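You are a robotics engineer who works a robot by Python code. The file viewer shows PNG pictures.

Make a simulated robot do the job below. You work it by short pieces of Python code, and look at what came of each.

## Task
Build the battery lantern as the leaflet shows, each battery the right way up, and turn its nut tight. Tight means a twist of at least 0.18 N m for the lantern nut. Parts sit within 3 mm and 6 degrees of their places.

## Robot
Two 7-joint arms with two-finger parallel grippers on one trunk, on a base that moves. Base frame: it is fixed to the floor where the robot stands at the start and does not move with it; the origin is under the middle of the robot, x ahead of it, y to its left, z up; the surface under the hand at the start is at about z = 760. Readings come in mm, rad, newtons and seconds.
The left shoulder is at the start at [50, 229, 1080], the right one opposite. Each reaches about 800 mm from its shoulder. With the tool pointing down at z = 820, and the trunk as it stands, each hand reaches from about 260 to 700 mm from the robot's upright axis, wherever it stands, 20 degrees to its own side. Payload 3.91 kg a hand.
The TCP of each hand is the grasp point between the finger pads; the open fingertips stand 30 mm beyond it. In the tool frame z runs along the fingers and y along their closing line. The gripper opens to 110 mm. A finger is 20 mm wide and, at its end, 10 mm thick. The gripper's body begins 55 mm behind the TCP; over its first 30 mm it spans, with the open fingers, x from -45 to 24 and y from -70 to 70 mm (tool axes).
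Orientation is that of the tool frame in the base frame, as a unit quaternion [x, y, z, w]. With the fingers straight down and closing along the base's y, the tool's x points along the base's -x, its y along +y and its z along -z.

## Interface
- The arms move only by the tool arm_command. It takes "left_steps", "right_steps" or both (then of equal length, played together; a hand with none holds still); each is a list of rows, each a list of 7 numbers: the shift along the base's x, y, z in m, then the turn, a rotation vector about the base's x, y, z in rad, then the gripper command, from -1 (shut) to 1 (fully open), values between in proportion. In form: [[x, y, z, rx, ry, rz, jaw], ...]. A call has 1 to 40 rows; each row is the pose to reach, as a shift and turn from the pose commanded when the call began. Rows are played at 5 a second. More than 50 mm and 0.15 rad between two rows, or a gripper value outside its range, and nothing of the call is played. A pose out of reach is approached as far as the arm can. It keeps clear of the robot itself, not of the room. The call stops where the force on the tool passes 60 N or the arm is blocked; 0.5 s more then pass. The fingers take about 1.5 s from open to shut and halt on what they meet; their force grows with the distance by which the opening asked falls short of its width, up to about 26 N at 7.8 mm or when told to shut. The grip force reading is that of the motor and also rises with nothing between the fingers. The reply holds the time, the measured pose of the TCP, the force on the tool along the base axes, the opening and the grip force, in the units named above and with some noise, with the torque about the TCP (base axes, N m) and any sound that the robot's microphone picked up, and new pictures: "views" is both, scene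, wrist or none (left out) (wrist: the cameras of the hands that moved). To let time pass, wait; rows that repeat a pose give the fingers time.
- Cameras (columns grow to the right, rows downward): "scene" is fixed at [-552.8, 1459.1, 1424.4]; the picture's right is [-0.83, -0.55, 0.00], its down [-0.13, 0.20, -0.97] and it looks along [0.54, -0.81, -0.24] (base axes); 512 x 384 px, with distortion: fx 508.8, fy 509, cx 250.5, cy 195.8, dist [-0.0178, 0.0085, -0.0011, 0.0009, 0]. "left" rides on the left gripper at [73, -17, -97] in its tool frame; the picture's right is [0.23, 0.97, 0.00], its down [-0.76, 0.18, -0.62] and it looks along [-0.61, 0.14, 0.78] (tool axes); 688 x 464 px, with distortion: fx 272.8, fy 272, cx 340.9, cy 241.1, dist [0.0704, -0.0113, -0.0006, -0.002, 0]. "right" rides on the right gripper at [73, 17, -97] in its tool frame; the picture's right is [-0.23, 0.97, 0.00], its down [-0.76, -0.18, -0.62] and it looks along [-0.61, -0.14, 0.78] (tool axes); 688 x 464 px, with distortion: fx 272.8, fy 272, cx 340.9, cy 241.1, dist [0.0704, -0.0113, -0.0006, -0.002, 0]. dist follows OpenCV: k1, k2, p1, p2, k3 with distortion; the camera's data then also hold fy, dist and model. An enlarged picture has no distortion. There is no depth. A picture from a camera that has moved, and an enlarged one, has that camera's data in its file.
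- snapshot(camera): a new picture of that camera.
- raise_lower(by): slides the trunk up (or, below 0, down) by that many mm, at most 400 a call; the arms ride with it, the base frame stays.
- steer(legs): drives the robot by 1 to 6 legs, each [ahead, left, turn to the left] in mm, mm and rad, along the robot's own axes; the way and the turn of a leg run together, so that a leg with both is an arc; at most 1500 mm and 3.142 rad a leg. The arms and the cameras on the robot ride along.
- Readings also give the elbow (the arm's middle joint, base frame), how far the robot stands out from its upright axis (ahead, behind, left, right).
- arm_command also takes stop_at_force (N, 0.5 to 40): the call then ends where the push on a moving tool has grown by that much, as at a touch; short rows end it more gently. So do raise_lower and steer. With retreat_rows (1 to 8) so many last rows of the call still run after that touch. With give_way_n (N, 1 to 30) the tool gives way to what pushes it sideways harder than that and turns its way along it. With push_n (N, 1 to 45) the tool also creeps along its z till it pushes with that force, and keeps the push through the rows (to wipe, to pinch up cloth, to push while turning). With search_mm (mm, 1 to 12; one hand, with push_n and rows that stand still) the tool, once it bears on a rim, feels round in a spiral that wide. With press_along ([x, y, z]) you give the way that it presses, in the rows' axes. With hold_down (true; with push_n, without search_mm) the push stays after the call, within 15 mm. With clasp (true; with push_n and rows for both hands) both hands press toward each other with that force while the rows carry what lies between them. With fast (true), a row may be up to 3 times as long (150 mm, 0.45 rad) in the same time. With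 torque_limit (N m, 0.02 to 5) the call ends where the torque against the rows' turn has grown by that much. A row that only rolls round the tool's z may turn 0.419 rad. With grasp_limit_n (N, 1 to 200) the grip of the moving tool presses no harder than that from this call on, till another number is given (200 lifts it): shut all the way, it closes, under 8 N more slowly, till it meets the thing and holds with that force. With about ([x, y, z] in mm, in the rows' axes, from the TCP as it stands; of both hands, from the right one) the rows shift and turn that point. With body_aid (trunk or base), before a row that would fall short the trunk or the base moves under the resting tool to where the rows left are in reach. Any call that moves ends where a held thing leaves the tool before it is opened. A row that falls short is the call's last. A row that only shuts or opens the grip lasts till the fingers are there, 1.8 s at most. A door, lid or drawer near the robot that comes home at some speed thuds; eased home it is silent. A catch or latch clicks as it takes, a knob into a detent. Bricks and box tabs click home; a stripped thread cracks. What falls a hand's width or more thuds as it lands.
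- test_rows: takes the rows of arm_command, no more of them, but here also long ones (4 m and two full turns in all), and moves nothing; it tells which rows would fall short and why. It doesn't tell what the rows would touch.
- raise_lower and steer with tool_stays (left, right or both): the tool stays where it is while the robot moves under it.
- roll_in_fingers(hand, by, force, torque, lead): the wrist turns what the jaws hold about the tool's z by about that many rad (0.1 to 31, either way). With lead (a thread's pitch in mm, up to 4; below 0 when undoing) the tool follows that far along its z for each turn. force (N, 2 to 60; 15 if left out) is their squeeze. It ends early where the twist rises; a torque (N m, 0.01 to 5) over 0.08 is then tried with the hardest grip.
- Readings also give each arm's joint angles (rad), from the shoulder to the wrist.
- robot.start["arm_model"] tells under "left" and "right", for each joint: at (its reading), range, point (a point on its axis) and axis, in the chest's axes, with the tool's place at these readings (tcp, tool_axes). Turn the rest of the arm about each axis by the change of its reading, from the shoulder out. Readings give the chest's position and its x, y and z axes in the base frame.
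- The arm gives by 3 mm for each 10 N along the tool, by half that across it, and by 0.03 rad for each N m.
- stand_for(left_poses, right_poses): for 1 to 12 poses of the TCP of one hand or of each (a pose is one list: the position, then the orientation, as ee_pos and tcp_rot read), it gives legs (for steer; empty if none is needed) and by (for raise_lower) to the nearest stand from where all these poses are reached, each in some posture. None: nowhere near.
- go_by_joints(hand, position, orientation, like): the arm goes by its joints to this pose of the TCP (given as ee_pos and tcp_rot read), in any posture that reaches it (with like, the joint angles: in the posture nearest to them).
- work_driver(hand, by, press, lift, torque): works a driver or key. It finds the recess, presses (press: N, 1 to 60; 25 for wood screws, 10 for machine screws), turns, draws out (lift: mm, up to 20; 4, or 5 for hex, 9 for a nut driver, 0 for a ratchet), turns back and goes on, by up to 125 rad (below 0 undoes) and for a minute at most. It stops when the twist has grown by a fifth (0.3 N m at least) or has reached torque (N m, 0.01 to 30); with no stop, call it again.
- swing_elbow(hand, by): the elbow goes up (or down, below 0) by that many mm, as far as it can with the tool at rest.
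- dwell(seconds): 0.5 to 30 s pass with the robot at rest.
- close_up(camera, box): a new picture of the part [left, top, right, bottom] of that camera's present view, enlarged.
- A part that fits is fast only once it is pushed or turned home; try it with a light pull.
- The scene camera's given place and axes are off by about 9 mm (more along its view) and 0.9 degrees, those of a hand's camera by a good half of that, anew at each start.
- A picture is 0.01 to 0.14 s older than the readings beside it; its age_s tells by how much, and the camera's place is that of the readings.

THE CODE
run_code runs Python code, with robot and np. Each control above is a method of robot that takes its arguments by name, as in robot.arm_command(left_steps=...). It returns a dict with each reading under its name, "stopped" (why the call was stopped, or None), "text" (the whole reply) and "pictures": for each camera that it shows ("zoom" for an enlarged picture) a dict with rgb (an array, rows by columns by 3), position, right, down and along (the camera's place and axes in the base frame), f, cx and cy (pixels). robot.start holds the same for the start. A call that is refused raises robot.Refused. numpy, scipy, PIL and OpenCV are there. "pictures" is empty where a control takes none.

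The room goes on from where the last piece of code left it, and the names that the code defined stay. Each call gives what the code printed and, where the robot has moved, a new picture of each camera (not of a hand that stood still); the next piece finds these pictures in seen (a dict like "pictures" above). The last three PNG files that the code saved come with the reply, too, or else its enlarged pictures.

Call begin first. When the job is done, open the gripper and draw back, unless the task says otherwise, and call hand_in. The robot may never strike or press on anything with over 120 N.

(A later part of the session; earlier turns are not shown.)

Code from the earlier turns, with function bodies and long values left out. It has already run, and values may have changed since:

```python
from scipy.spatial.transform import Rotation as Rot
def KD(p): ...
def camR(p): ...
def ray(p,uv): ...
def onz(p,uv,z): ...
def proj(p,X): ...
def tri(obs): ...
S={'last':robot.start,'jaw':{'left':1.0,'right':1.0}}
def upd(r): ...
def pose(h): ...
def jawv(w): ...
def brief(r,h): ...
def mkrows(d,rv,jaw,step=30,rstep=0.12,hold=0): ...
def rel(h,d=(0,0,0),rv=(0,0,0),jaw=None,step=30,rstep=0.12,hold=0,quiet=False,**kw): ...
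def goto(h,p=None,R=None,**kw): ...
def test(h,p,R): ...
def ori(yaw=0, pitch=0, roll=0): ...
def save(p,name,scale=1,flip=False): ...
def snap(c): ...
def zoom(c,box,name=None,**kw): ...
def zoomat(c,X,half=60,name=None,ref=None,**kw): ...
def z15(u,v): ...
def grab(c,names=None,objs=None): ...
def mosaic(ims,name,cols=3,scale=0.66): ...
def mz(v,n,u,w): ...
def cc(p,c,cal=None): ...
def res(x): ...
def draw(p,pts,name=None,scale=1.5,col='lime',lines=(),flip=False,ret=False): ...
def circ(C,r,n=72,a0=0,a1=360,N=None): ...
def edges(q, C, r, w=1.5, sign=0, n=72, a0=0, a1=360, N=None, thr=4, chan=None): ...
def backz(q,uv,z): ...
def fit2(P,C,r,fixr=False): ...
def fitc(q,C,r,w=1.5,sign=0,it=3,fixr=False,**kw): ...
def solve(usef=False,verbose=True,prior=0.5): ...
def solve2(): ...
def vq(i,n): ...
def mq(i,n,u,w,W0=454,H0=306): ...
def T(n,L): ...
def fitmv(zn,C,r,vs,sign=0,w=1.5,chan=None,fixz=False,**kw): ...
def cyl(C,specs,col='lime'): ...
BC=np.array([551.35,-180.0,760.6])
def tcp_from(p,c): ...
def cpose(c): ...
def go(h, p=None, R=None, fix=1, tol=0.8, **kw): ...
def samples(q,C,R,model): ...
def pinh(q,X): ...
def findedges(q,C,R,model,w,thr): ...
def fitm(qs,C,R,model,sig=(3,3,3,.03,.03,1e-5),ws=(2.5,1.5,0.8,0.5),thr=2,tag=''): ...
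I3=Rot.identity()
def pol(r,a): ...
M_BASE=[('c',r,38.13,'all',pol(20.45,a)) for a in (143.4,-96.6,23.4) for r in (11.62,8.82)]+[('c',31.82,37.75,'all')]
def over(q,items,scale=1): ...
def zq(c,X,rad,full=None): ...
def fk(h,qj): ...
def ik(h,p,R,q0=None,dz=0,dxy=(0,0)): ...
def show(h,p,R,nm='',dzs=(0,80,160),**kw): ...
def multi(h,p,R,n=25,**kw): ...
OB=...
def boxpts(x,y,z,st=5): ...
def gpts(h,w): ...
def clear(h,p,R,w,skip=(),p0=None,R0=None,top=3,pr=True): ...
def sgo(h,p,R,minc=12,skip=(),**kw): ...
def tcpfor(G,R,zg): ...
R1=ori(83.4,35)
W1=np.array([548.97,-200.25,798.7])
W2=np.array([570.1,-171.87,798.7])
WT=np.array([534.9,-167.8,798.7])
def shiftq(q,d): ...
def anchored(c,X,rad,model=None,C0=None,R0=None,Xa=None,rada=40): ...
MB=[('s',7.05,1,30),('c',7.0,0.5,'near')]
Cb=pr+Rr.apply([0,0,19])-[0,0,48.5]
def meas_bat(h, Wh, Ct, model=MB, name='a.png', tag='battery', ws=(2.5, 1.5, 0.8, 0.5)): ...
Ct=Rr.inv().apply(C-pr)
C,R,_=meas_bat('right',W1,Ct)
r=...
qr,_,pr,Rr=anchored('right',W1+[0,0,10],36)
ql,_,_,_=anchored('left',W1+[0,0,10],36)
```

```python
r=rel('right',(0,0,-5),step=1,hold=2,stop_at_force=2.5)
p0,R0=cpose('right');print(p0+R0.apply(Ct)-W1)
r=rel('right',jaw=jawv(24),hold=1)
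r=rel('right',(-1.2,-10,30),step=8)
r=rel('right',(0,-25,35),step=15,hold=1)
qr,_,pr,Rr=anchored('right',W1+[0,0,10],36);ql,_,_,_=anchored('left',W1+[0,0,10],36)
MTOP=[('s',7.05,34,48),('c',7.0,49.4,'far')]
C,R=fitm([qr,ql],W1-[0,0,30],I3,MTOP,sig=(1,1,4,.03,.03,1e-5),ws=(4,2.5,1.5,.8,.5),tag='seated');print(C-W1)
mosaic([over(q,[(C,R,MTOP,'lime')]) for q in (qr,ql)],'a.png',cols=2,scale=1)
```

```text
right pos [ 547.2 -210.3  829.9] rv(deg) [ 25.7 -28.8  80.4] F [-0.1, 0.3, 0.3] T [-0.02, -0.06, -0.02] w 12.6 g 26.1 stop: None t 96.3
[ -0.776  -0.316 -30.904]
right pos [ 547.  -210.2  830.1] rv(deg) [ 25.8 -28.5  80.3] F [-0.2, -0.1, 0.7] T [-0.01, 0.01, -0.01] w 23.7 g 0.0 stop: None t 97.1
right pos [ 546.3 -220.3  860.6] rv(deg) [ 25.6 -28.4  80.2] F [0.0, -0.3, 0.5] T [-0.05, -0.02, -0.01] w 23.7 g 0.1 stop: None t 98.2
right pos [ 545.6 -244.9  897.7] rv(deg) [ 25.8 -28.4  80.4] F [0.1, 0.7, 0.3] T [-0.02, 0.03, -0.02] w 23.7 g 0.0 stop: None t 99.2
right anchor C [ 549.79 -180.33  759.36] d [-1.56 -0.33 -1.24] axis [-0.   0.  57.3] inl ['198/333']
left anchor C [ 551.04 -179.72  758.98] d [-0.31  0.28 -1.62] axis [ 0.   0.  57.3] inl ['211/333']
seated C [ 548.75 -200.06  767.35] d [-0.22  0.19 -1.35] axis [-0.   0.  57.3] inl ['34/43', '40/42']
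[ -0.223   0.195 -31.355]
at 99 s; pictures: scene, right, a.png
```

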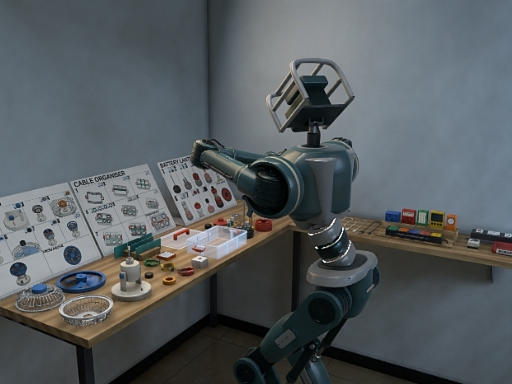

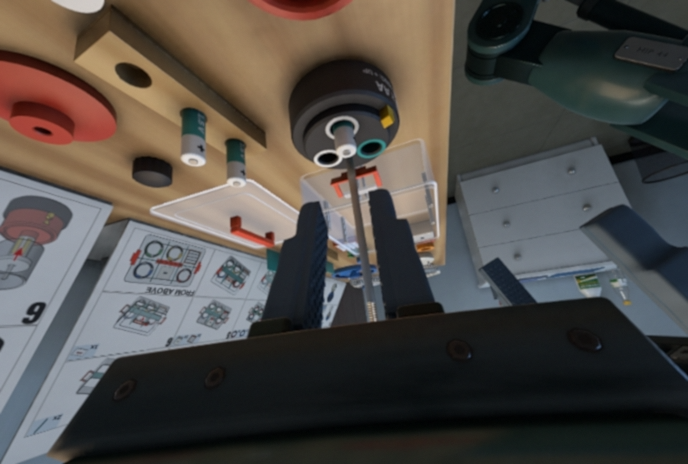

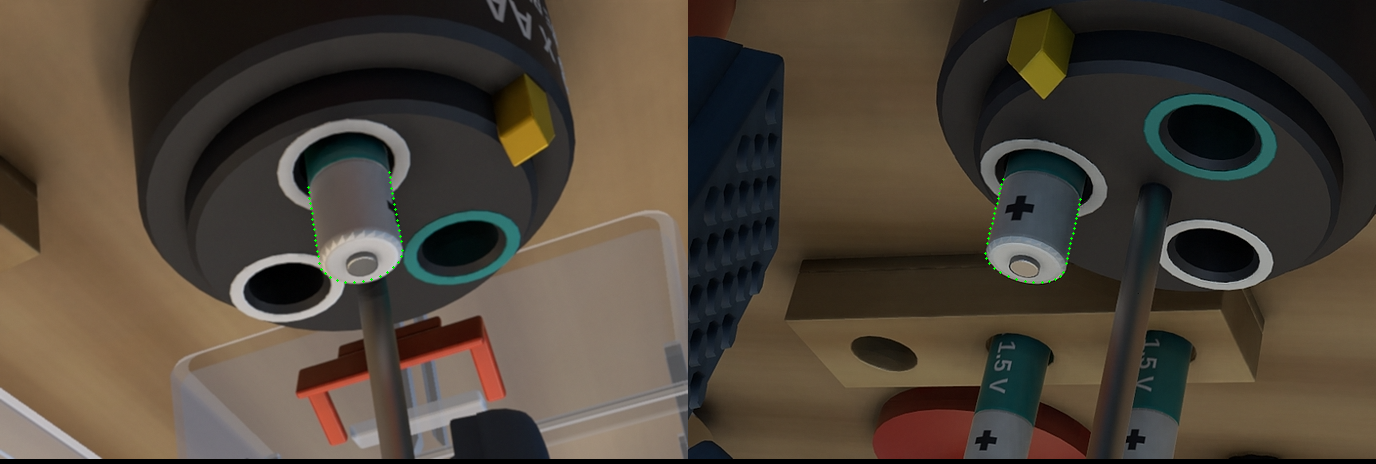

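```python
OB['w1']=(548.9,-200.1,7,818)
ab=np.array([np.sin(np.radians(35)),0,np.cos(np.radians(35))])
def Rfor(a,phi):
    # tool orientation with the battery direction ab along a; phi=0: tool body above the axis
    a=np.array(a,float)/np.linalg.norm(a);up=np.array([0,0,1.])-a*a[2];up/=np.linalg.norm(up)
    n=Rot.from_rotvec(a*np.radians(phi)).apply(up)
    nt=np.array([ab[2],0,-ab[0]])
    return Rot.from_matrix(np.array([a,n,np.cross(a,n)]).T@np.array([ab,nt,np.cross(ab,nt)]))
M=np.array([470,-30,1020.])
for h,sg in (('right',1),('left',-1)):
    for phi in range(-180,180,45):
        a=np.array([0,sg,0.]);R=Rfor(a,phi);p=tcpfor(M-a*22.5,R,19)
        q,e,m,j,P=ik(h,p,R)
        print(h,phi,'z',R.apply([0,0,1]).round(2),'turn',np.degrees((R*(R1 if h=='right' else ori(-36.6,35)).inv()).magnitude()).round(0),'err %.1f m %.2f j%d'%(e,m,j),q.round(2),P[3].round(0))
```

```text
right -180 z [0.   0.82 0.57] turn 90.0 err 0.0 m 0.46 j4 [-0.01  0.19 -0.09  2.05  2.3  -1.18 -1.29] [ 195. -271.  788.]
right -135 z [0.41 0.82 0.41] turn 96.0 err 0.1 m 0.12 j4 [-0.21  0.43 -0.15  2.39  2.04 -0.58 -0.43] [ 137. -339.  812.]
right -90 z [ 0.57  0.82 -0.  ] turn 116.0 err 29.8 m 0.00 j4 [-0.06  0.43 -0.06  2.51  1.32 -0.85  1.07] [ 181. -341.  809.]
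right -45 z [ 0.41  0.82 -0.41] turn 144.0 err 13.8 m 0.00 j4 [ 1.94  1.26 -1.9   2.51  1.48 -0.36  2.47] [ 285. -503. 1127.]
right 0 z [ 0.    0.82 -0.57] turn 175.0 err 0.0 m 0.25 j4 [ 1.83  1.13 -1.69  2.26  2.28 -0.76  2.46] [ 323. -485. 1129.]
right 45 z [-0.41  0.82 -0.41] turn 153.0 err 0.2 m 0.05 j7 [ 0.69  0.35 -0.23  1.94  1.94 -1.84 -2.95] [ 379. -315.  879.]
right 90 z [-0.57  0.82 -0.  ] turn 124.0 err 0.0 m 0.37 j6 [ 0.62  0.47 -0.41  1.76  2.34 -1.64 -2.59] [ 356. -346.  876.]
right 135 z [-0.41  0.82  0.41] turn 101.0 err 0.0 m 0.47 j5 [ 0.32  0.28 -0.2   1.81  2.39 -1.52 -1.96] [ 289. -296.  815.]
left -180 z [-0.   -0.82  0.57] turn 102.0 err 0.0 m 0.30 j7 [ 0.89  0.75 -1.45  2.02 -2.53 -0.77 -2.7 ] [365. 442. 942.]
left -135 z [-0.41 -0.82  0.41] turn 125.0 err 0.2 m 0.01 j7 [ 1.23  0.67 -1.64  1.77 -2.83 -1.07 -2.99] [ 418.  422. 1006.]
left -90 z [-0.57 -0.82 -0.  ] turn 154.0 err 99.5 m 0.00 j5 [ 1.81  0.58 -1.97  1.71 -2.86 -1.12 -3.  ] [ 441.  399. 1149.]
left -45 z [-0.41 -0.82 -0.41] turn 174.0 err 0.0 m 0.61 j4 [ 1.48  0.71 -1.42  1.91 -0.63  0.98 -0.23] [ 424.  433. 1074.]
left 0 z [ 0.   -0.82 -0.57] turn 143.0 err 0.0 m 0.29 j4 [ 1.53  0.8  -1.35  2.22 -1.31  0.79 -0.2 ] [ 408.  453. 1088.]
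left 45 z [ 0.41 -0.82 -0.41] turn 115.0 err 2.9 m 0.00 j4 [ 1.37  0.82 -1.31  2.51 -2.29  0.81 -0.08] [ 399.  459. 1052.]
left 90 z [ 0.57 -0.82 -0.  ] turn 96.0 err 19.7 m 0.00 j4 [ 0.06  0.19 -0.49  2.51 -2.48  0.88 -1.79] [214. 294. 788.]
left 135 z [ 0.41 -0.82  0.41] turn 90.0 err 0.0 m 0.17 j4 [ 0.23  0.63 -0.84  2.35 -2.31 -0.06 -2.45] [251. 417. 844.]
at 99 s; pictures: none, as the robot has not moved
```

```python
for M in (np.array([570,-20,1050.]),np.array([620,-20,1050.])):
  for h,sg,phis in (('right',1,(-135,-110,-90,-70)),('left',-1,(-30,0,20,160,180))):
    for phi in phis:
        a=np.array([0,sg,0.]);R=Rfor(a,phi);p=tcpfor(M-a*22.5,R,19)
        q,e,m,j,P=ik(h,p,R)
        print(h,phi,'z',R.apply([0,0,1]).round(2),'err %.1f m %.2f j%d'%(e,m,j),q.round(2),P[3].round(0))
Gp=np.array([644.7,-231.0,810.3]);clear('right',tcpfor(Gp,R1,19.5),R1,28,top=6)
R2=ori(20,-30)
clear('right',tcpfor([639.2,-195.5,810.3],R2,19.5),R2,28,top=6);clear('right',tcpfor(W2+[0,0,16],R2,19.5),R2,14,top=6)
```

```text
right -135 z [0.41 0.82 0.41] err 0.0 m 0.39 j4 [ 0.2   0.43 -0.28  2.12  2.   -0.53 -0.27] [ 254. -338.  819.]
right -110 z [0.54 0.82 0.2 ] err 0.0 m 0.24 j4 [ 1.15  1.11 -1.42  2.28  1.89  0.31  0.66] [ 322. -481. 1030.]
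right -90 z [ 0.57  0.82 -0.  ] err 0.0 m 0.18 j4 [ 0.52  0.84 -0.54  2.34  0.98 -0.5   1.73] [ 300. -436.  914.]
right -70 z [ 0.54  0.82 -0.2 ] err 0.0 m 0.19 j4 [ 0.63  0.77 -0.48  2.32  1.13 -0.83  1.97] [ 327. -423.  919.]
left -30 z [-0.29 -0.82 -0.5 ] err 0.0 m 0.90 j6 [ 1.67  0.61 -1.52  1.56 -0.58  1.11 -0.52] [ 442.  406. 1120.]
left 0 z [ 0.   -0.82 -0.57] err 0.0 m 0.69 j4 [ 1.62  0.7  -1.39  1.82 -1.02  0.91 -0.56] [ 426.  431. 1109.]
left 20 z [ 0.2  -0.82 -0.54] err 0.0 m 0.52 j4 [ 1.56  0.76 -1.32  1.99 -1.37  0.8  -0.54] [ 416.  444. 1095.]
left 160 z [ 0.2  -0.82  0.54] err 0.0 m 0.57 j7 [ 1.06  0.73 -1.45  1.89 -2.25 -0.69 -2.43] [391. 438. 975.]
left 180 z [ 0.   -0.82  0.57] err 0.0 m 0.45 j7 [ 1.23  0.67 -1.64  1.71 -2.37 -0.96 -2.56] [ 418.  422. 1005.]
right -135 z [0.41 0.82 0.41] err 0.0 m 0.58 j4 [ 0.34  0.38 -0.29  1.93  2.04 -0.59 -0.32] [ 292. -321.  825.]
right -110 z [0.54 0.82 0.2 ] err 0.0 m 0.42 j4 [ 0.66  0.85 -0.77  2.09  1.6  -0.1   0.79] [ 321. -437.  932.]
right -90 z [ 0.57  0.82 -0.  ] err 0.0 m 0.36 j4 [ 1.7   1.03 -1.88  2.15  2.2   0.25  0.91] [ 353. -469. 1110.]
right -70 z [ 0.54  0.82 -0.2 ] err 0.0 m 0.38 j4 [ 0.82  0.81 -0.67  2.13  1.24 -0.7   1.9 ] [ 351. -430.  953.]
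left -30 z [-0.29 -0.82 -0.5 ] err 0.0 m 0.80 j6 [ 1.7   0.5  -1.59  1.29 -0.49  1.21 -0.65] [ 458.  375. 1130.]
left 0 z [ 0.   -0.82 -0.57] err 0.0 m 0.92 j4 [ 1.65  0.62 -1.43  1.6  -0.92  0.96 -0.72] [ 441.  409. 1115.]
left 20 z [ 0.2  -0.82 -0.54] err 0.0 m 0.73 j4 [ 1.57  0.69 -1.35  1.79 -1.26  0.82 -0.73] [ 430.  426. 1097.]
left 160 z [ 0.2  -0.82  0.54] err 0.0 m 0.64 j7 [ 1.24  0.66 -1.63  1.68 -2.17 -0.83 -2.36] [ 421.  419. 1009.]
left 180 z [ 0.   -0.82  0.57] err 0.0 m 0.52 j7 [ 1.34  0.57 -1.76  1.48 -2.3  -1.1  -2.49] [ 442.  395. 1028.]
  clear: [('fing-b1', 6.6), ('fing-b2', 14.3), ('fing-holder', 18.0), ('fing-cap', 32.8), ('fing-table', 35.4), ('fing-base', 37.9)]
  clear: [('fing-b1', 4.1), ('fing-b2', 6.9), ('fing-holder', 18.2), ('fing-base', 25.6), ('fing-table', 35.6), ('body-box', 37.4)]
  clear: [('fing-base', 1.6), ('fing-rod', 5.7), ('fing-latch', 8.4), ('fing-w1', 8.8), ('cam-rod', 11.5), ('fing-box', 31.0)]
at 99 s; pictures: none, as the robot has not moved
```

```python
rel('right',jaw=jawv(30),quiet=True)
sgo('right',tcpfor(Gp,R1,19.5)+[0,-5,60],R1,fix=0)
sgo('right',tcpfor(Gp,R1,19.5)+[0,0,25],R1,minc=6,step=15)
go('right',tcpfor(Gp,R1,19.5),R1,step=10)
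def chk_pick(h,Gp,name='a.png'):
    full=snap(h);q=zq(h,Gp-[0,0,12],35,full);p0,R0=tcp_from(full,h)
    m=[('s',7.05,16,36),('c',7,49.4,'far')]
    C,R=fitm([q],[Gp[0],Gp[1],762.8],I3,m,sig=(1.5,1.5,1,.005,.005,1e-5))
    g=R0.inv().apply(C+[0,0,47.5]-p0);print('G in tool',g)
    save(over(q,[(C,R,m,'lime')],1),name);return g,R0
g,R0=chk_pick('right',Gp)
```

```text
clear: [('fing-rod', 35.7), ('fing-b1', 42.9), ('fing-w1', 52.6)]
right at [ 645.7 -249.5  886.7] err [ 2.3 -2.3  0.5] [ 0.02 -0.28  0.1 ] F [0.3, 0.2, 0.5] w 29.6 elbow [357.4, -468.1, 1097.8]
  clear: [('fing-b1', 10.3), ('fing-b2', 23.4), ('fing-holder', 43.0)]
right at [ 643.6 -241.6  848.3] err [ 0.2  0.5 -3. ] [-0.09 -0.02 -0.11] F [-0.1, 0.4, -1.5] w 29.6 elbow [366.1, -462.6, 1085.3]
right at [ 643.6 -241.5  826.7] err [0.2 0.6 0.4] [-0.05  0.02  0.35] F [0.6, 0.4, -0.8] w 29.6 elbow [367.0, -455.9, 1073.5]
 C [ 645.9  -230.52  763.17] d [1.2  0.48 0.37] axis [ 0.  -0.  57.3] inl ['37/55']
G in tool [ 0.032 -1.048 19.492]
at 104 s; pictures: scene, right, a.png
```

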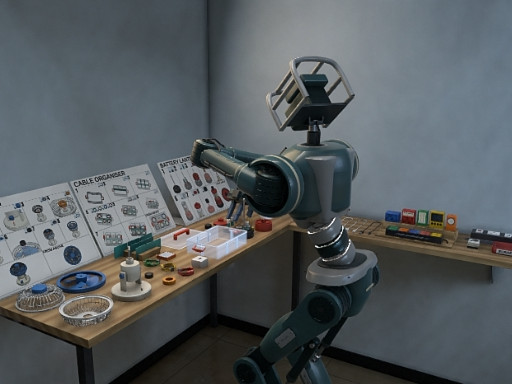

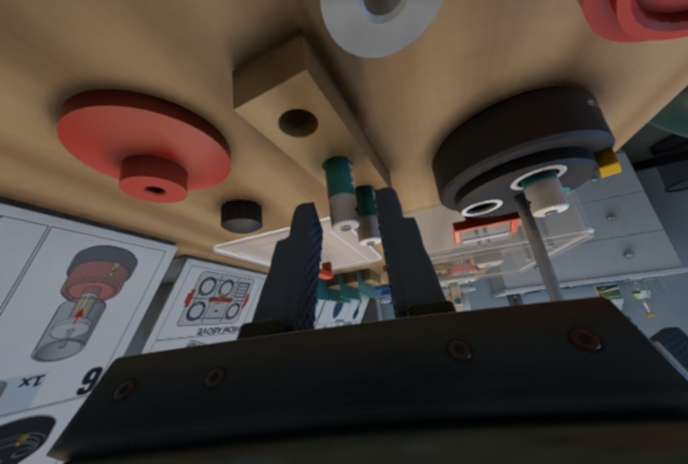

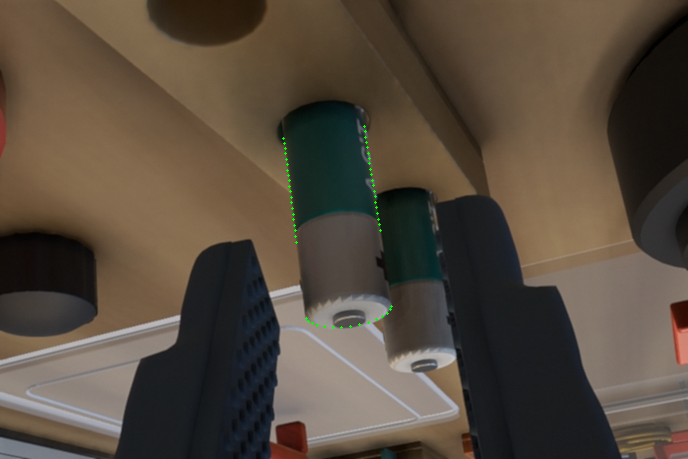

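```python
rel('right',R0.apply([0,g[1]-0.2,0])+[0,0,-1.5],hold=2)
g,R0=chk_pick('right',Gp)
if abs(g[1]-0.2)>0.7:
    rel('right',R0.apply([0,g[1]-0.2,0]),hold=2);g,R0=chk_pick('right',Gp)
r=rel('right',jaw=-1,hold=2)
r=rel('right',(0,0,25),step=5)
r=rel('right',(0,-10,60),step=20,hold=1)
del OB['b1']
sgo('left',[470,120,1040],ori(0,0),fix=0,jaw=jawv(36))
M=np.array([620,-20,1050.])
Rh=Rfor([0,1,0],-90);ph=tcpfor(M-[0,22.5,0],Rh,19)
Rl=Rfor([0,-1,0],0);pl=tcpfor(M+[0,22.5,0],Rl,19)
sgo('right',[650,-250,1020],R1,fix=0)
test('right',ph,Rh);test('left',pl+[0,60,10],Rl)
```

```text
right pos [ 645.1 -240.1  824.3] rv(deg) [ 25.7 -28.5  80.9] F [0.0, -0.2, 0.2] T [0.01, 0.03, 0.02] w 29.6 g 0.0 stop: None t 104.9
 C [ 644.48 -230.95  762.14] d [-0.22  0.05 -0.66] axis [ 0.  -0.  57.3] inl ['37/55']
G in tool [-0.53   0.379 18.315]
right pos [ 645.  -240.1  824.3] rv(deg) [ 25.7 -28.5  80.9] F [0.3, -1.2, -0.2] T [0.01, -0.01, 0.01] w 12.8 g 25.8 stop: None t 106.1
right pos [ 644.  -241.9  851.5] rv(deg) [ 25.7 -28.5  80.9] F [0.1, 0.3, -0.3] T [0.0, 0.03, -0.02] w 12.8 g 26.1 stop: None t 107.6
right pos [ 645.  -250.5  911.9] rv(deg) [ 25.6 -28.5  80.9] F [0.0, -1.4, -0.4] T [0.01, 0.01, 0.01] w 12.8 g 26.3 stop: None t 108.7
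  clear: [('fing-box', 74.6), ('fing-latch', 112.3), ('fing-rod', 113.8)]
left at [ 471.3  121.9 1043.5] err [1.3 1.9 3.5] [ 0.07 -0.29 -0.09] F [-0.3, 0.0, -0.1] w 35.4 elbow [428.0, 413.5, 1179.5]
  clear: [('fing-b2', 77.5), ('body-rod', 78.8), ('fing-rod', 87.3)]
right at [ 651.6 -250.4 1017.6] err [ 1.6 -0.4 -2.4] [-0.09 -0.06 -0.19] F [-0.2, 0.4, -0.5] w 12.8 elbow [359.7, -465.3, 1142.8]
every row is in reach
every row is in reach
at 113 s; pictures: scene, right, left, a.png
```

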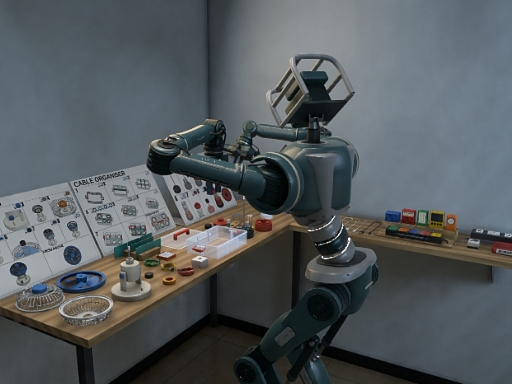

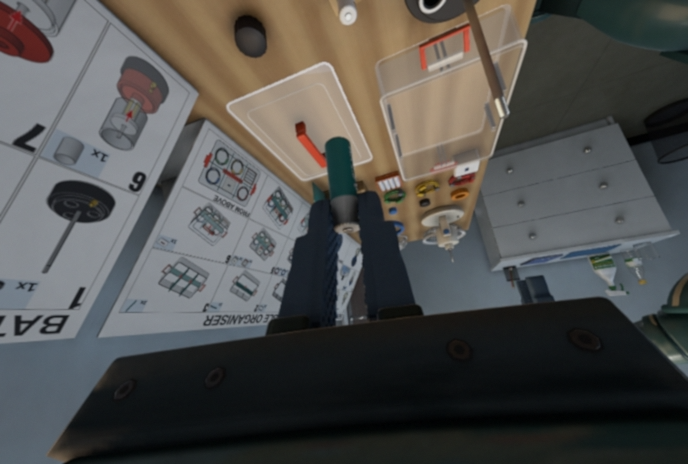

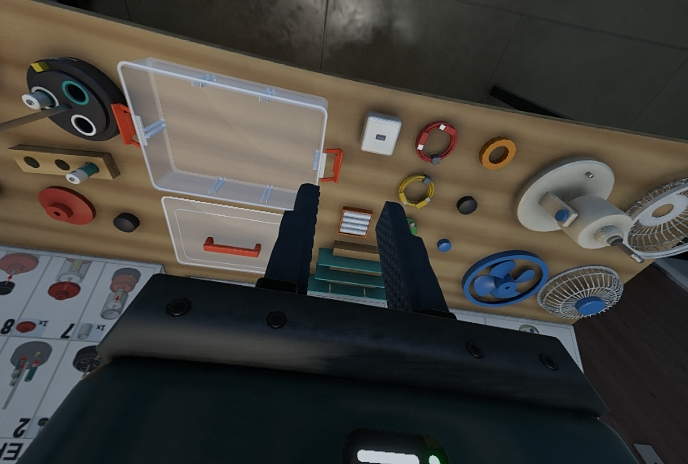

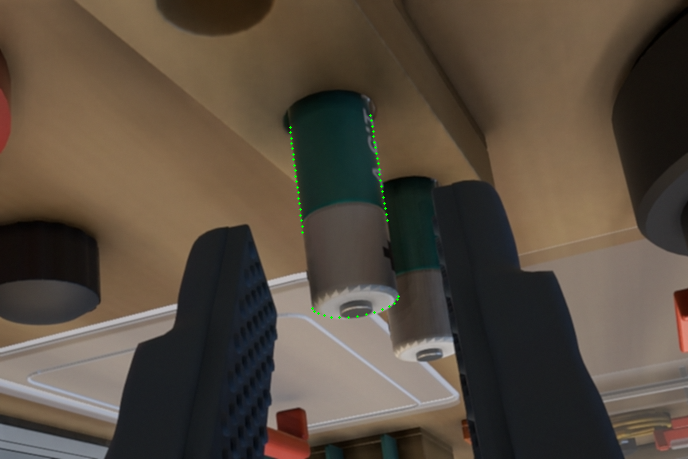

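```python
M=np.array([620,-20,1065.]);ph=tcpfor(M-[0,22.5,0],Rh,19);pl=tcpfor(M+[0,22.5,0],Rl,19)
sgo('left',pl+[0,110,10],Rl,fix=0)
sgo('right',ph,Rh,rstep=0.1)
sgo('left',pl+[0,40,0],Rl)
print(S['last']['left_joint angles'],S['last']['right_joint angles'])
fr=snap('right');fl=snap('left');pr,Rr=tcp_from(fr,'right');pl0,Rl0=tcp_from(fl,'left')
qr=zq('right',M+[0,15,0],40,fr);ql=zq('left',M+[0,15,0],35,fl)
Cb=pr+Rr.apply([25.7,0.2,56.3]);Rb=Rot.align_vectors([Rr.apply(-ab)],[[0,0,1]])[0]
MB2=[('s',7.05,1,28),('c',7.0,0.5,'near')]
C,R=fitm([qr],Cb,Rb,MB2,sig=(1.5,1.5,1.5,.01,.01,.01),tag='right sees')
C2,R2_=fitm([ql],C,R,[('s',7.05,1,28),('c',7.0,0.5,'all')],sig=(2,2,2,.01,.01,.01),ws=(3.5,2.5,1.5,.8,.5),tag='left sees')
mosaic([over(qr,[(C,R,MB2,'lime')]),over(ql,[(C2,R2_,[('s',7.05,1,28),('c',7.0,0.5,'all')],'lime')])],'a.png',cols=2,scale=1)
```

```text
clear: [('fing-box', 191.4), ('body-leaflet', 238.0), ('fing-table', 252.5)]
left at [ 620.8  126.9 1083.7] err [ 0.8 -1.1 -2.2] [-0.18  0.21 -0.18] F [-0.7, -0.1, 0.9] w 35.4 elbow [395.6, 468.4, 1119.3]
  clear: [('body-rod', 59.9), ('wrist-rod', 86.3), ('cam-rod', 90.3)]
right at [ 608.3  -58.4 1064.9] err [-0.8 -0.3 -0.1] [0.06 0.16 0.07] F [0.0, -0.4, -0.6] w 12.8 elbow [350.5, -471.4, 1093.2]
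  clear: [('fing-box', 228.5), ('body-leaflet', 234.6), ('body-box', 248.6)]
left at [ 621.2   56.9 1075.8] err [ 1.2 -1.1 -0.1] [-0.08  0.03  0.22] F [-0.3, -0.1, 1.1] w 35.4 elbow [423.8, 434.1, 1128.1]
[1.644, 0.719, -1.422, 1.627, -0.881, 1.009, -0.773] [1.499, 1.04, -1.634, 2.154, 2.553, 0.176, 0.499]
right sees C [ 619.23    3.16 1065.39] d [0.07 0.25 0.08] axis [  0.  -57.3  -0.4] inl ['53/68']
left sees C [ 620.55    0.73 1063.07] d [ 1.31 -2.43 -2.32] axis [  0.1 -57.3  -0.5] inl ['57/82']
at 123 s; pictures: scene, right, left, a.png
```

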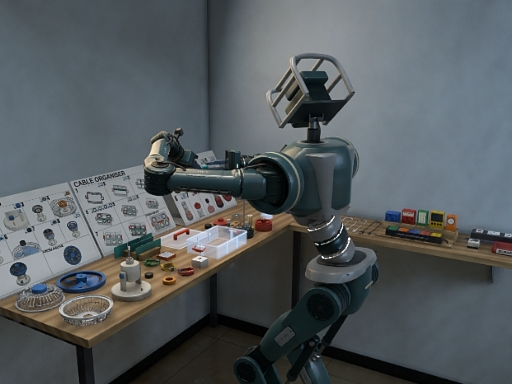

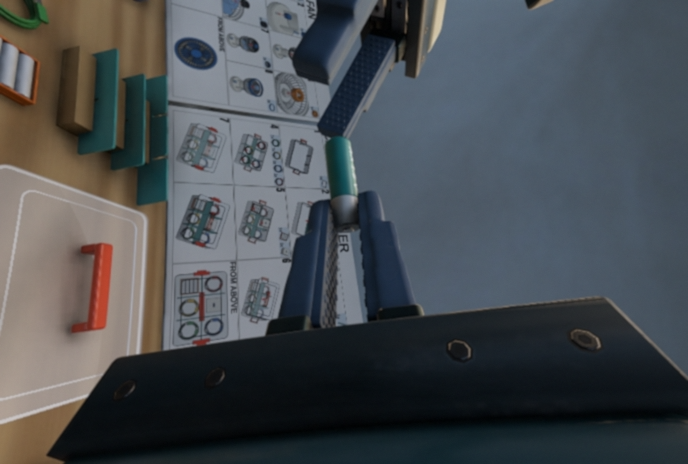

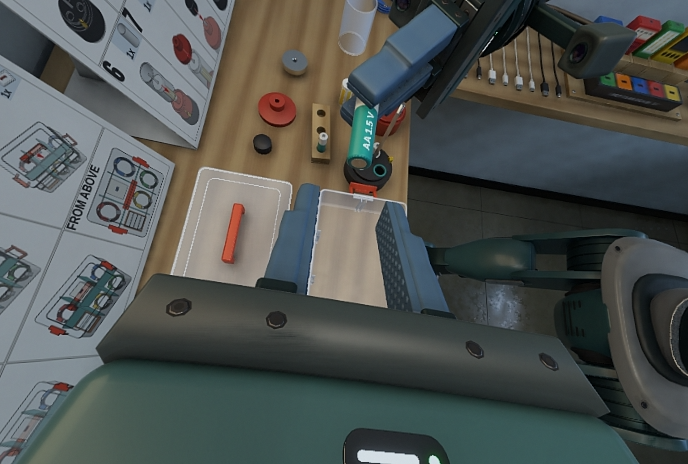

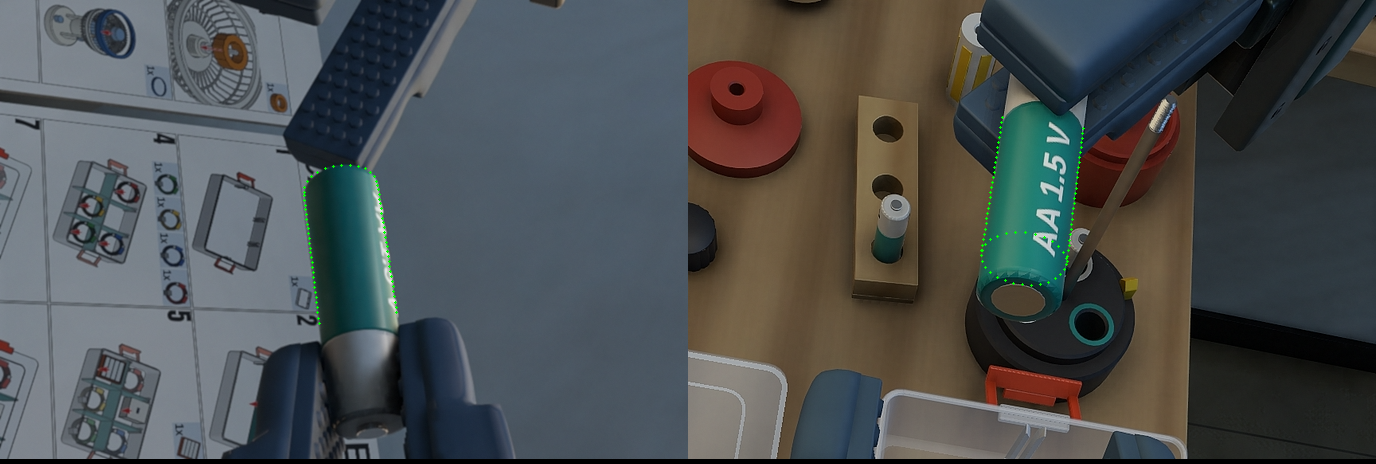

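```python
ME=[('s',7.05,2,28),('c',7.0,0.7,'far')]
C2,R2_=fitm([ql],C+[1,4,0],R,ME,sig=(2,2,2,.01,.01,.01),ws=(2.5,1.5,.8,.5),tag='left sees')
def fing(p0,R0,w):
    return [(p0+R0.apply(np.array([[-10,y,-10],[-10,y,30],[10,y,30],[10,y,-10]])*[1,sg,1]),'yellow') for sg in (1,-1) for y in (w/2,)]
qr2=zq('right',M+[0,45,10],45,fr)
mosaic([draw(qr2,[],scale=1,lines=fing(pl0,Rl0,35.4),ret=True),draw(dict(ql,rgb=over(ql,[(C2,R2_,ME,'lime')])),[],scale=1,lines=fing(pr,Rr,12.8),ret=True)],'a.png',cols=2,scale=1)
```

```text
left sees C [ 620.47    6.61 1062.56] d [ 0.24 -0.55 -2.84] axis [  0.1 -57.3  -0.5] inl ['57/66']
at 123 s; pictures: a.png
```

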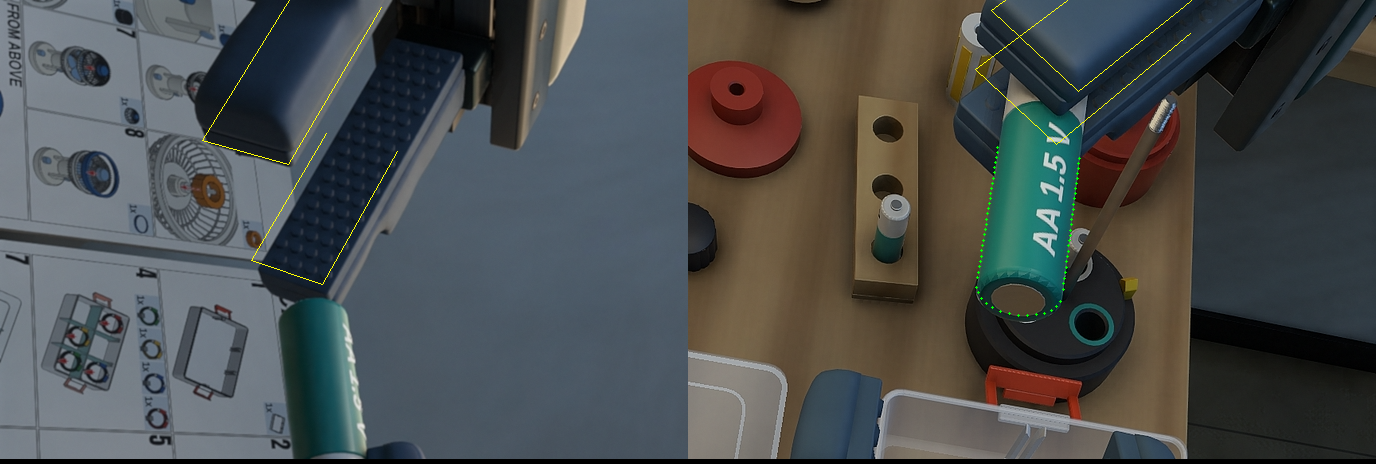

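```python
go('left',tcpfor([620.5,3.0,1063],Rl,19),Rl,step=8)
def look_pass():
    fr=snap('right');fl=snap('left');pl0,Rl0=tcp_from(fl,'left')
    qr=zq('right',M+[0,15,0],30,fr);ql=zq('left',M+[0,10,0],30,fl)
    C2,R2_=fitm([ql],[620.5,6,1063],R,ME,sig=(2,2,1,.005,.005,.005),ws=(2.5,1.5,.8,.5),tag='left sees')
    g=Rl0.inv().apply(C2+R2_.apply([0,0,2.5])-pl0);print('G in left tool',g,'axis',Rl0.inv().apply(R2_.apply([0,0,1])))
    mosaic([qr,over(ql,[(C2,R2_,ME,'lime')])],'a.png',cols=2,scale=1);return g,Rl0
g,Rl0=look_pass()
```

```text
left at [ 619.9   21.9 1074.7] err [-0.6  3.4  0.8] [-0.15  0.02 -0.27] F [0.4, -0.1, -0.6] w 35.4 elbow [440.6, 408.7, 1130.2]
left sees C [ 618.63    7.6  1063.29] d [-1.87  1.6   0.29] axis [  0.  -57.3  -0.4] inl ['63/67']
G in left tool [ 0.268  1.179 20.343] axis [ 0.566 -0.005  0.825]
at 124 s; pictures: scene, left, a.png
```

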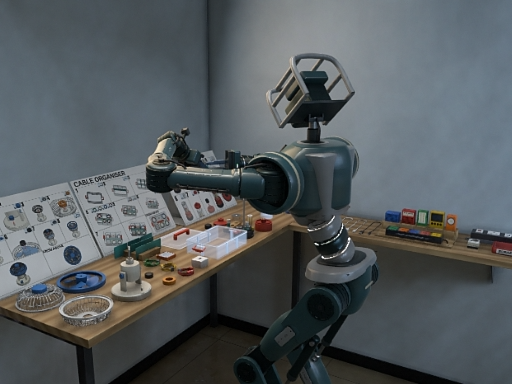

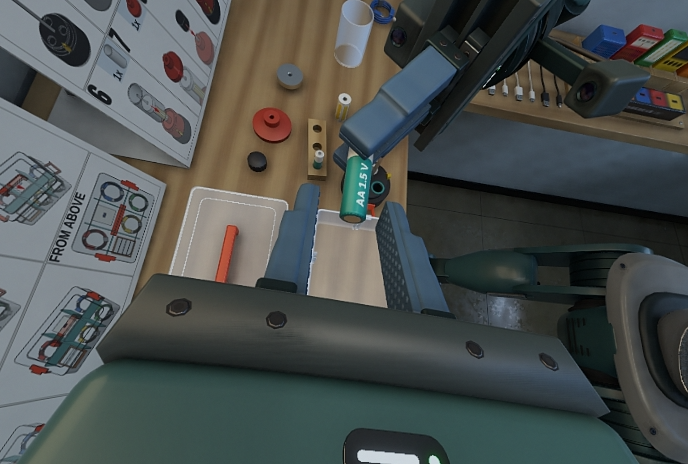

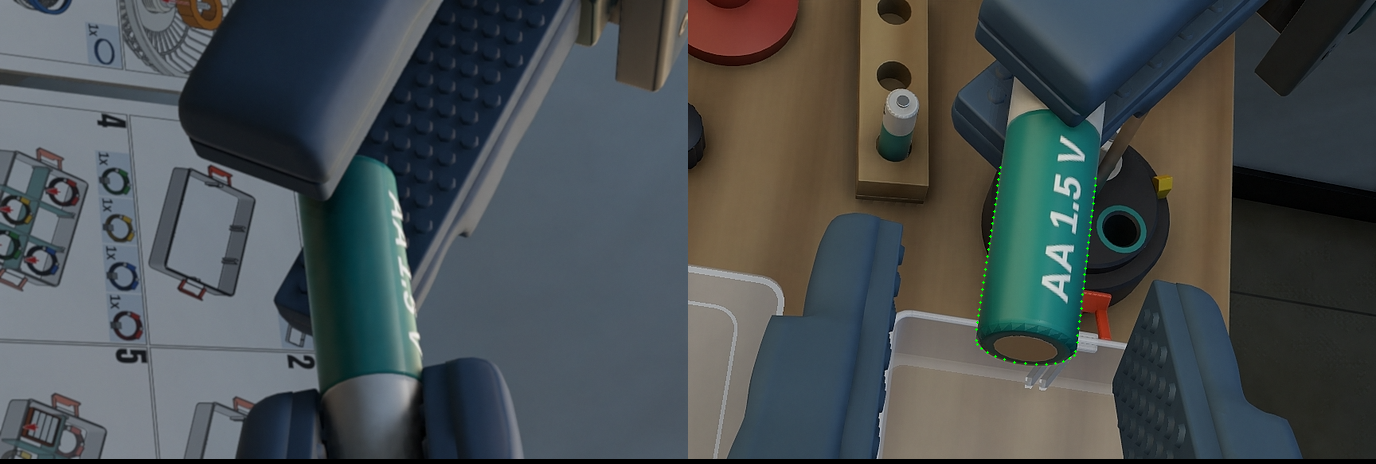

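```python
rel('left',Rl0.apply([0,g[1],0])+[0,-2.5,0],jaw=jawv(22),hold=2)
g,Rl0=look_pass()
```

```text
left pos [ 621.    16.3 1075.9] rv(deg) [-42.9  42.9  82.2] F [-0.4, -0.7, -0.3] T [0.03, -0.01, 0.05] w 21.7 g 0.2 stop: None t 125.1
left sees C [ 619.44    7.78 1062.56] d [-1.06  1.78 -0.44] axis [ -0.  -57.3  -0.4] inl ['61/67']
G in left tool [-1.876  0.472 17.863] axis [ 0.567 -0.006  0.824]
at 125 s; pictures: scene, left, a.png
```

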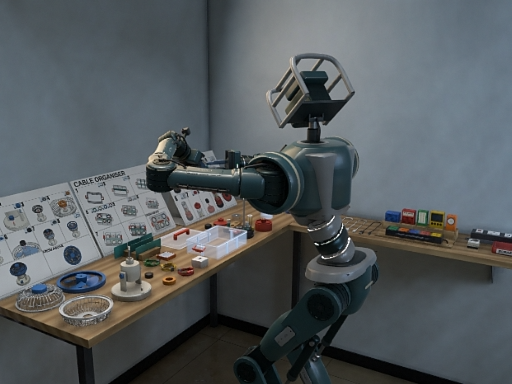

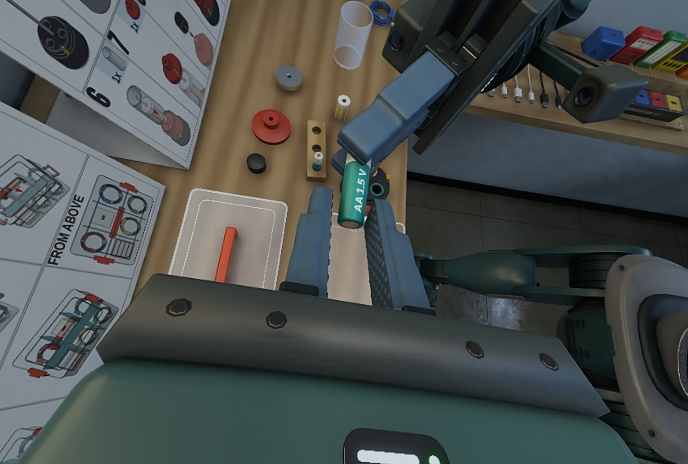

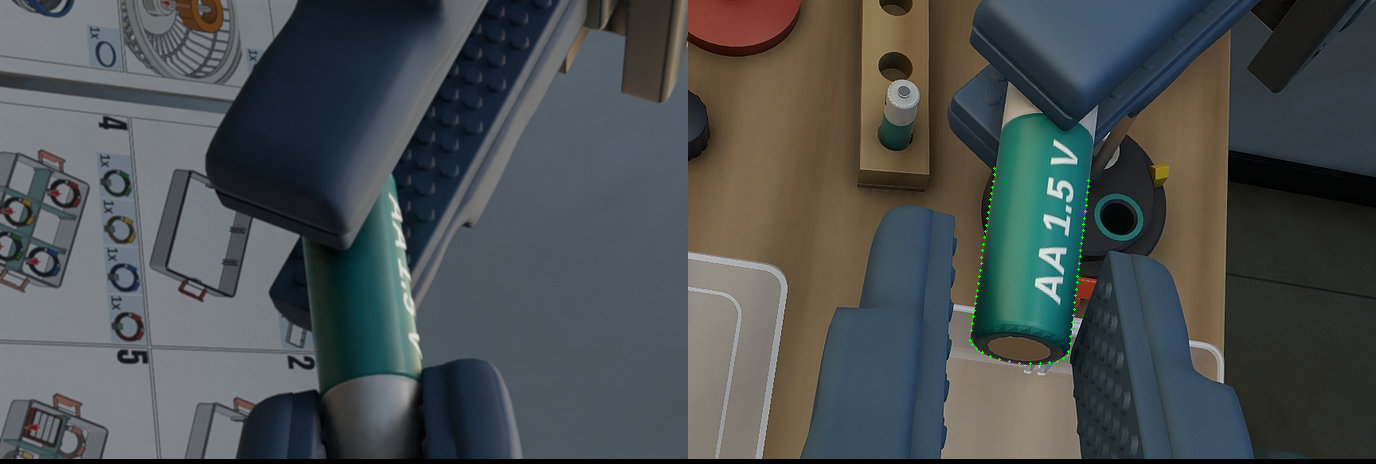

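```python
r=rel('left',jaw=-1,hold=2);brief(r,'right')
assert 11<r['left_grip_width']<15 and r['left_gripper_force']>15
r=rel('right',jaw=jawv(34),hold=2);brief(r,'left')
r=rel('right',(-10,-45,0),step=15,hold=1)
fr=snap('right');fl=snap('left');pl0,Rl0=tcp_from(fl,'left')
qr=zq('right',M,38,fr);ql=zq('left',M,35,fl)
mosaic([qr,ql],'a.png',cols=2,scale=1)
```

```text
left pos [ 620.8   16.2 1075.9] rv(deg) [-42.8  43.   82.2] F [-0.5, -0.2, 1.4] T [-0.01, 0.02, -0.03] w 12.8 g 25.9 stop: None t 126.3
right pos [ 608.4  -56.3 1065.5] rv(deg) [ 86.8 -27.2 -27.7] F [1.8, -0.7, 0.8] T [-0.01, -0.02, -0.01] w 12.8 g 25.5 stop: None t 126.3
right pos [ 608.5  -56.4 1065.7] rv(deg) [ 86.9 -27.5 -27.5] F [-0.2, 0.4, 0.1] T [-0.02, 0.02, 0.0] w 33.5 g 0.2 stop: None t 127.5
left pos [ 621.    16.4 1075.7] rv(deg) [-42.9  42.9  82.2] F [-0.1, 0.0, -1.3] T [0.01, -0.01, 0.06] w 12.8 g 26.0 stop: None t 127.5
right pos [ 599.1 -100.8 1064.6] rv(deg) [ 86.8 -27.6 -27.3] F [0.5, -0.3, 0.1] T [-0.03, 0.02, 0.01] w 33.5 g 0.1 stop: None t 128.7
at 129 s; pictures: scene, right, left, a.png
```

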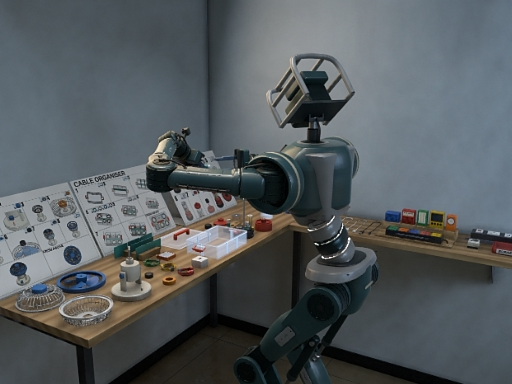

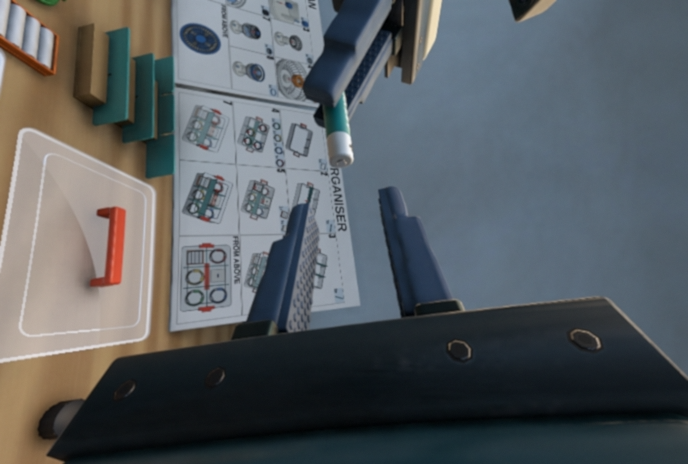

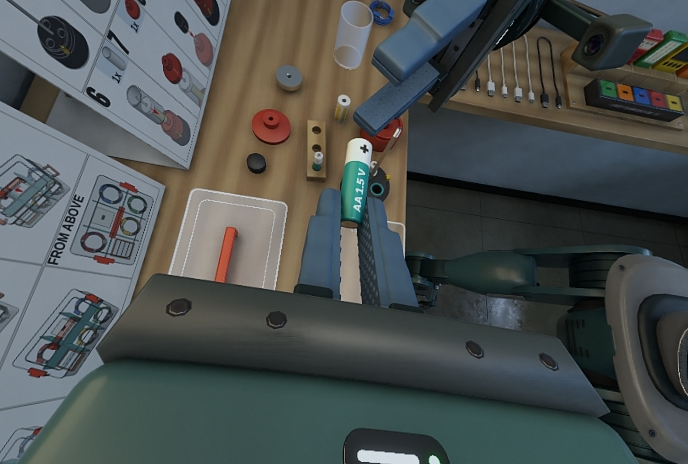

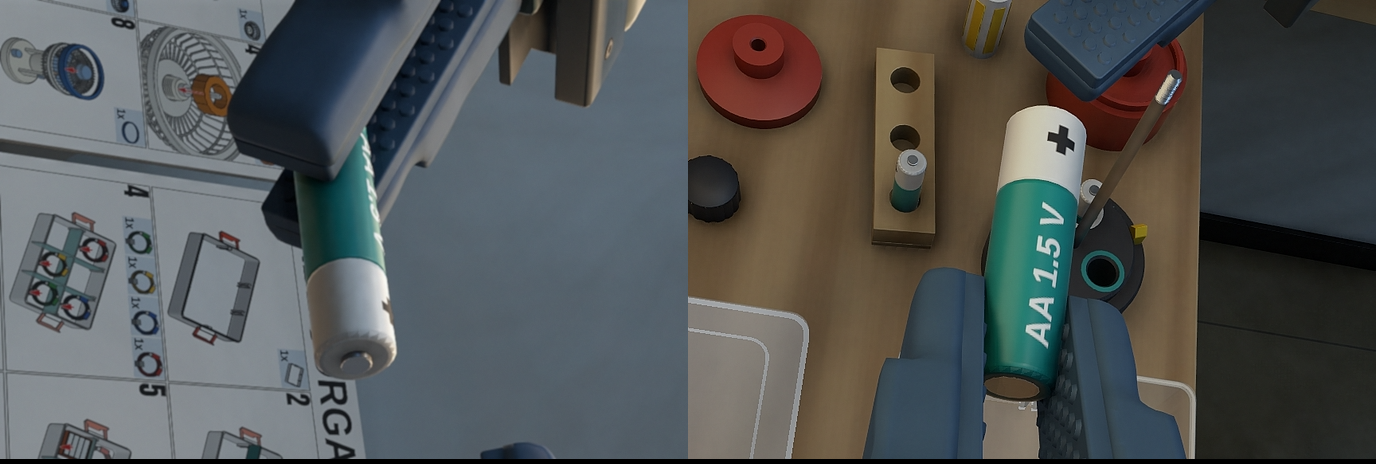

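```python
RL1=ori(-36.6,35)
sgo('right',[520,-300,1060],ori(50,20),fix=0,jaw=1.0)
sgo('right',[435,-305,925],ori(50,20),fix=0)
print(S['last']['right_joint angles'])
sgo('left',[500,-40,1020],RL1,fix=0,rstep=0.1)
print(S['last']['left_joint angles'])
sgo('left',tcpfor(WT+[-25,18,85],RL1,19),RL1,fix=0)
sgo('left',tcpfor(WT+[-2,1.5,62],RL1,19),RL1,minc=5,step=10)
Ctl=np.array([-1.5,0.3,18.3])+46.6*np.array([0.567,-0.006,0.824])
MB=[('s',7.05,1.5,28),('c',7.0,0.5,'near')]
C,R,Ctl=meas_bat('left',WT,Ctl,ws=(3.5,2.5,1.5,.8,.5))
```

```text
clear: [('body-rod', 62.8), ('wrist-rod', 88.4), ('fing-rod', 92.8)]
right at [ 523.4 -299.6 1061.2] err [3.4 0.4 1.2] [-0.07  0.07 -0.02] F [0.6, 0.5, -0.1] w 110.0 elbow [262.9, -512.7, 1117.7]
  clear: [('fing-hous', 91.3), ('fing-rod', 124.5), ('fing-table', 132.8)]
right at [ 434.1 -300.8  926.7] err [-0.9  4.2  1.7] [ 0.03  0.06 -0.1 ] F [-0.2, 0.5, 1.4] w 110.0 elbow [146.8, -520.9, 1110.3]
[1.335, 1.737, -1.326, 2.416, 1.677, -1.208, -0.202]
  clear: [('fing-rod', 135.3), ('fing-box', 167.7), ('fing-latch', 179.2)]
left at [ 499.5  -39.9 1020.3] err [-0.5  0.1  0.3] [-0.33  0.41 -0.14] F [0.8, -0.3, -0.2] w 12.8 elbow [454.2, 320.2, 1217.2]
[1.976, 0.312, -1.642, 2.131, -1.803, 1.192, -1.841]
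  clear: [('fing-rod', 34.3), ('fing-box', 52.5), ('fing-latch', 54.1)]
left at [ 501.9 -142.6  897.1] err [ 0.7  0.7 -2.2] [ 0.09 -0.45 -0.07] F [0.1, -0.2, 0.0] w 12.8 elbow [481.9, 199.8, 1147.3]
  clear: [('fing-rod', 7.6), ('fing-latch', 29.6), ('body-rod', 30.1)]
left at [ 524.  -161.1  876.3] err [-0.2 -1.3  0.1] [-0.13  0.08 -0.04] F [-0.5, -0.9, 0.0] w 12.8 elbow [484.5, 187.7, 1131.0]
left anchor C [ 551.04 -180.98  760.87] d [-0.31 -0.98  0.27] axis [ 0.   0.  57.3] inl ['183/333']
right anchor C [ 550.94 -180.7   760.76] d [-0.41 -0.7   0.16] axis [-0.   0.  57.3] inl ['178/333']
battery C [ 534.08 -167.71  816.  ] d [ 0.16 -0.21  0.67] axis [-0.4  0.4 57.3] inl ['61/71', '44/72']
offset to hole [-0.82  0.09 17.3 ] in tool [24.33 -0.05 56.29]
at 143 s; pictures: scene, right, left, a.png
```

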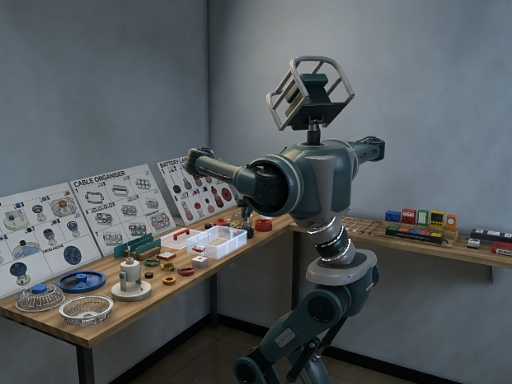

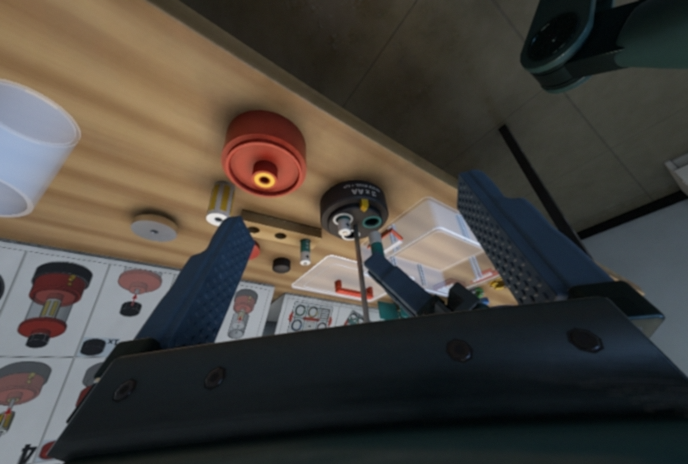

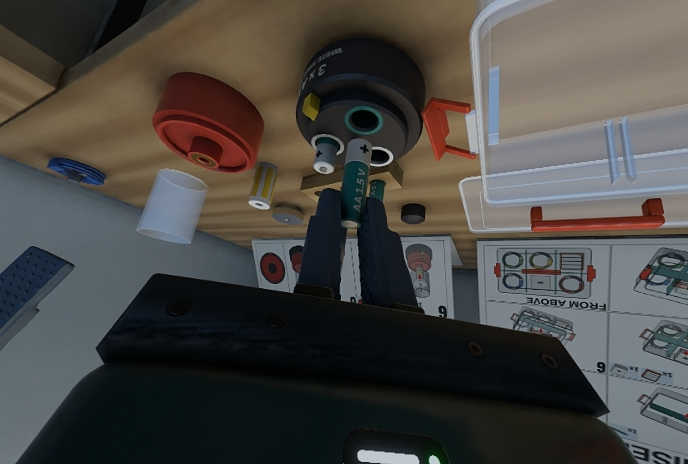

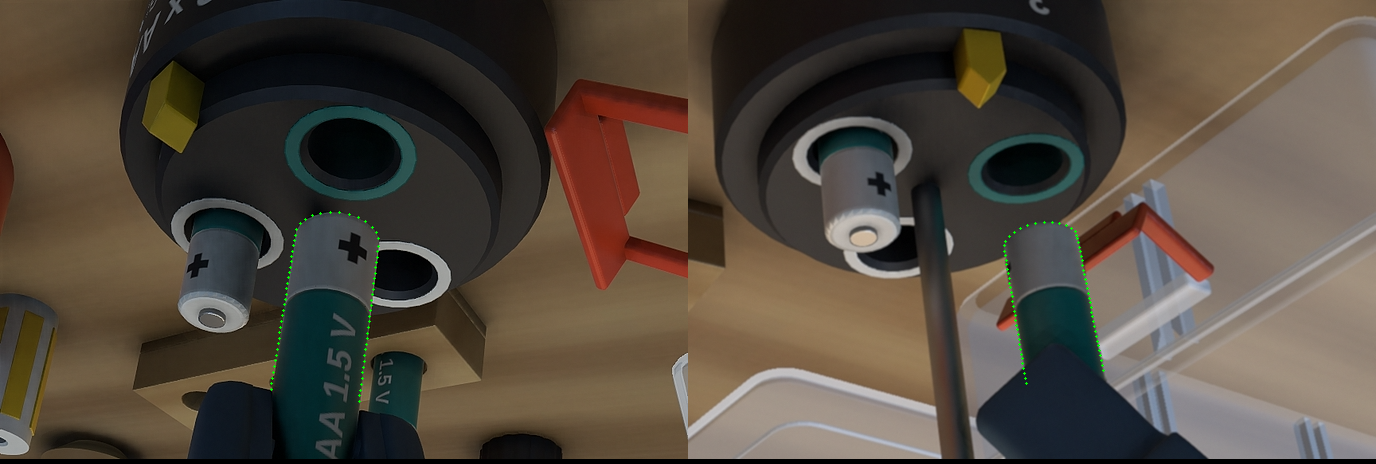

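```python
d=WT-C;rel('left',(d[0],d[1],-13),step=4,hold=2)
C,R,Ctl=meas_bat('left',WT,Ctl)
```

```text
left pos [ 524.5 -159.1  864.7] rv(deg) [-11.4 -34.  -35.4] F [-0.3, 0.4, 0.4] T [0.04, 0.0, 0.01] w 12.8 g 26.2 stop: None t 144.7
left anchor C [ 551.66 -180.61  761.55] d [ 0.31 -0.61  0.95] axis [ 0.   0.  57.3] inl ['164/333']
right anchor C [ 550.97 -180.73  760.78] d [-0.38 -0.73  0.18] axis [-0.   0.  57.3] inl ['158/333']
battery C [ 534.46 -167.53  803.6 ] d [-0.13  0.04 -0.01] axis [-0.4  0.5 57.3] inl ['54/71', '48/72']
offset to hole [-0.44  0.27  4.9 ] in tool [24.44 -0.1  56.22]
at 145 s; pictures: scene, left, a.png
```

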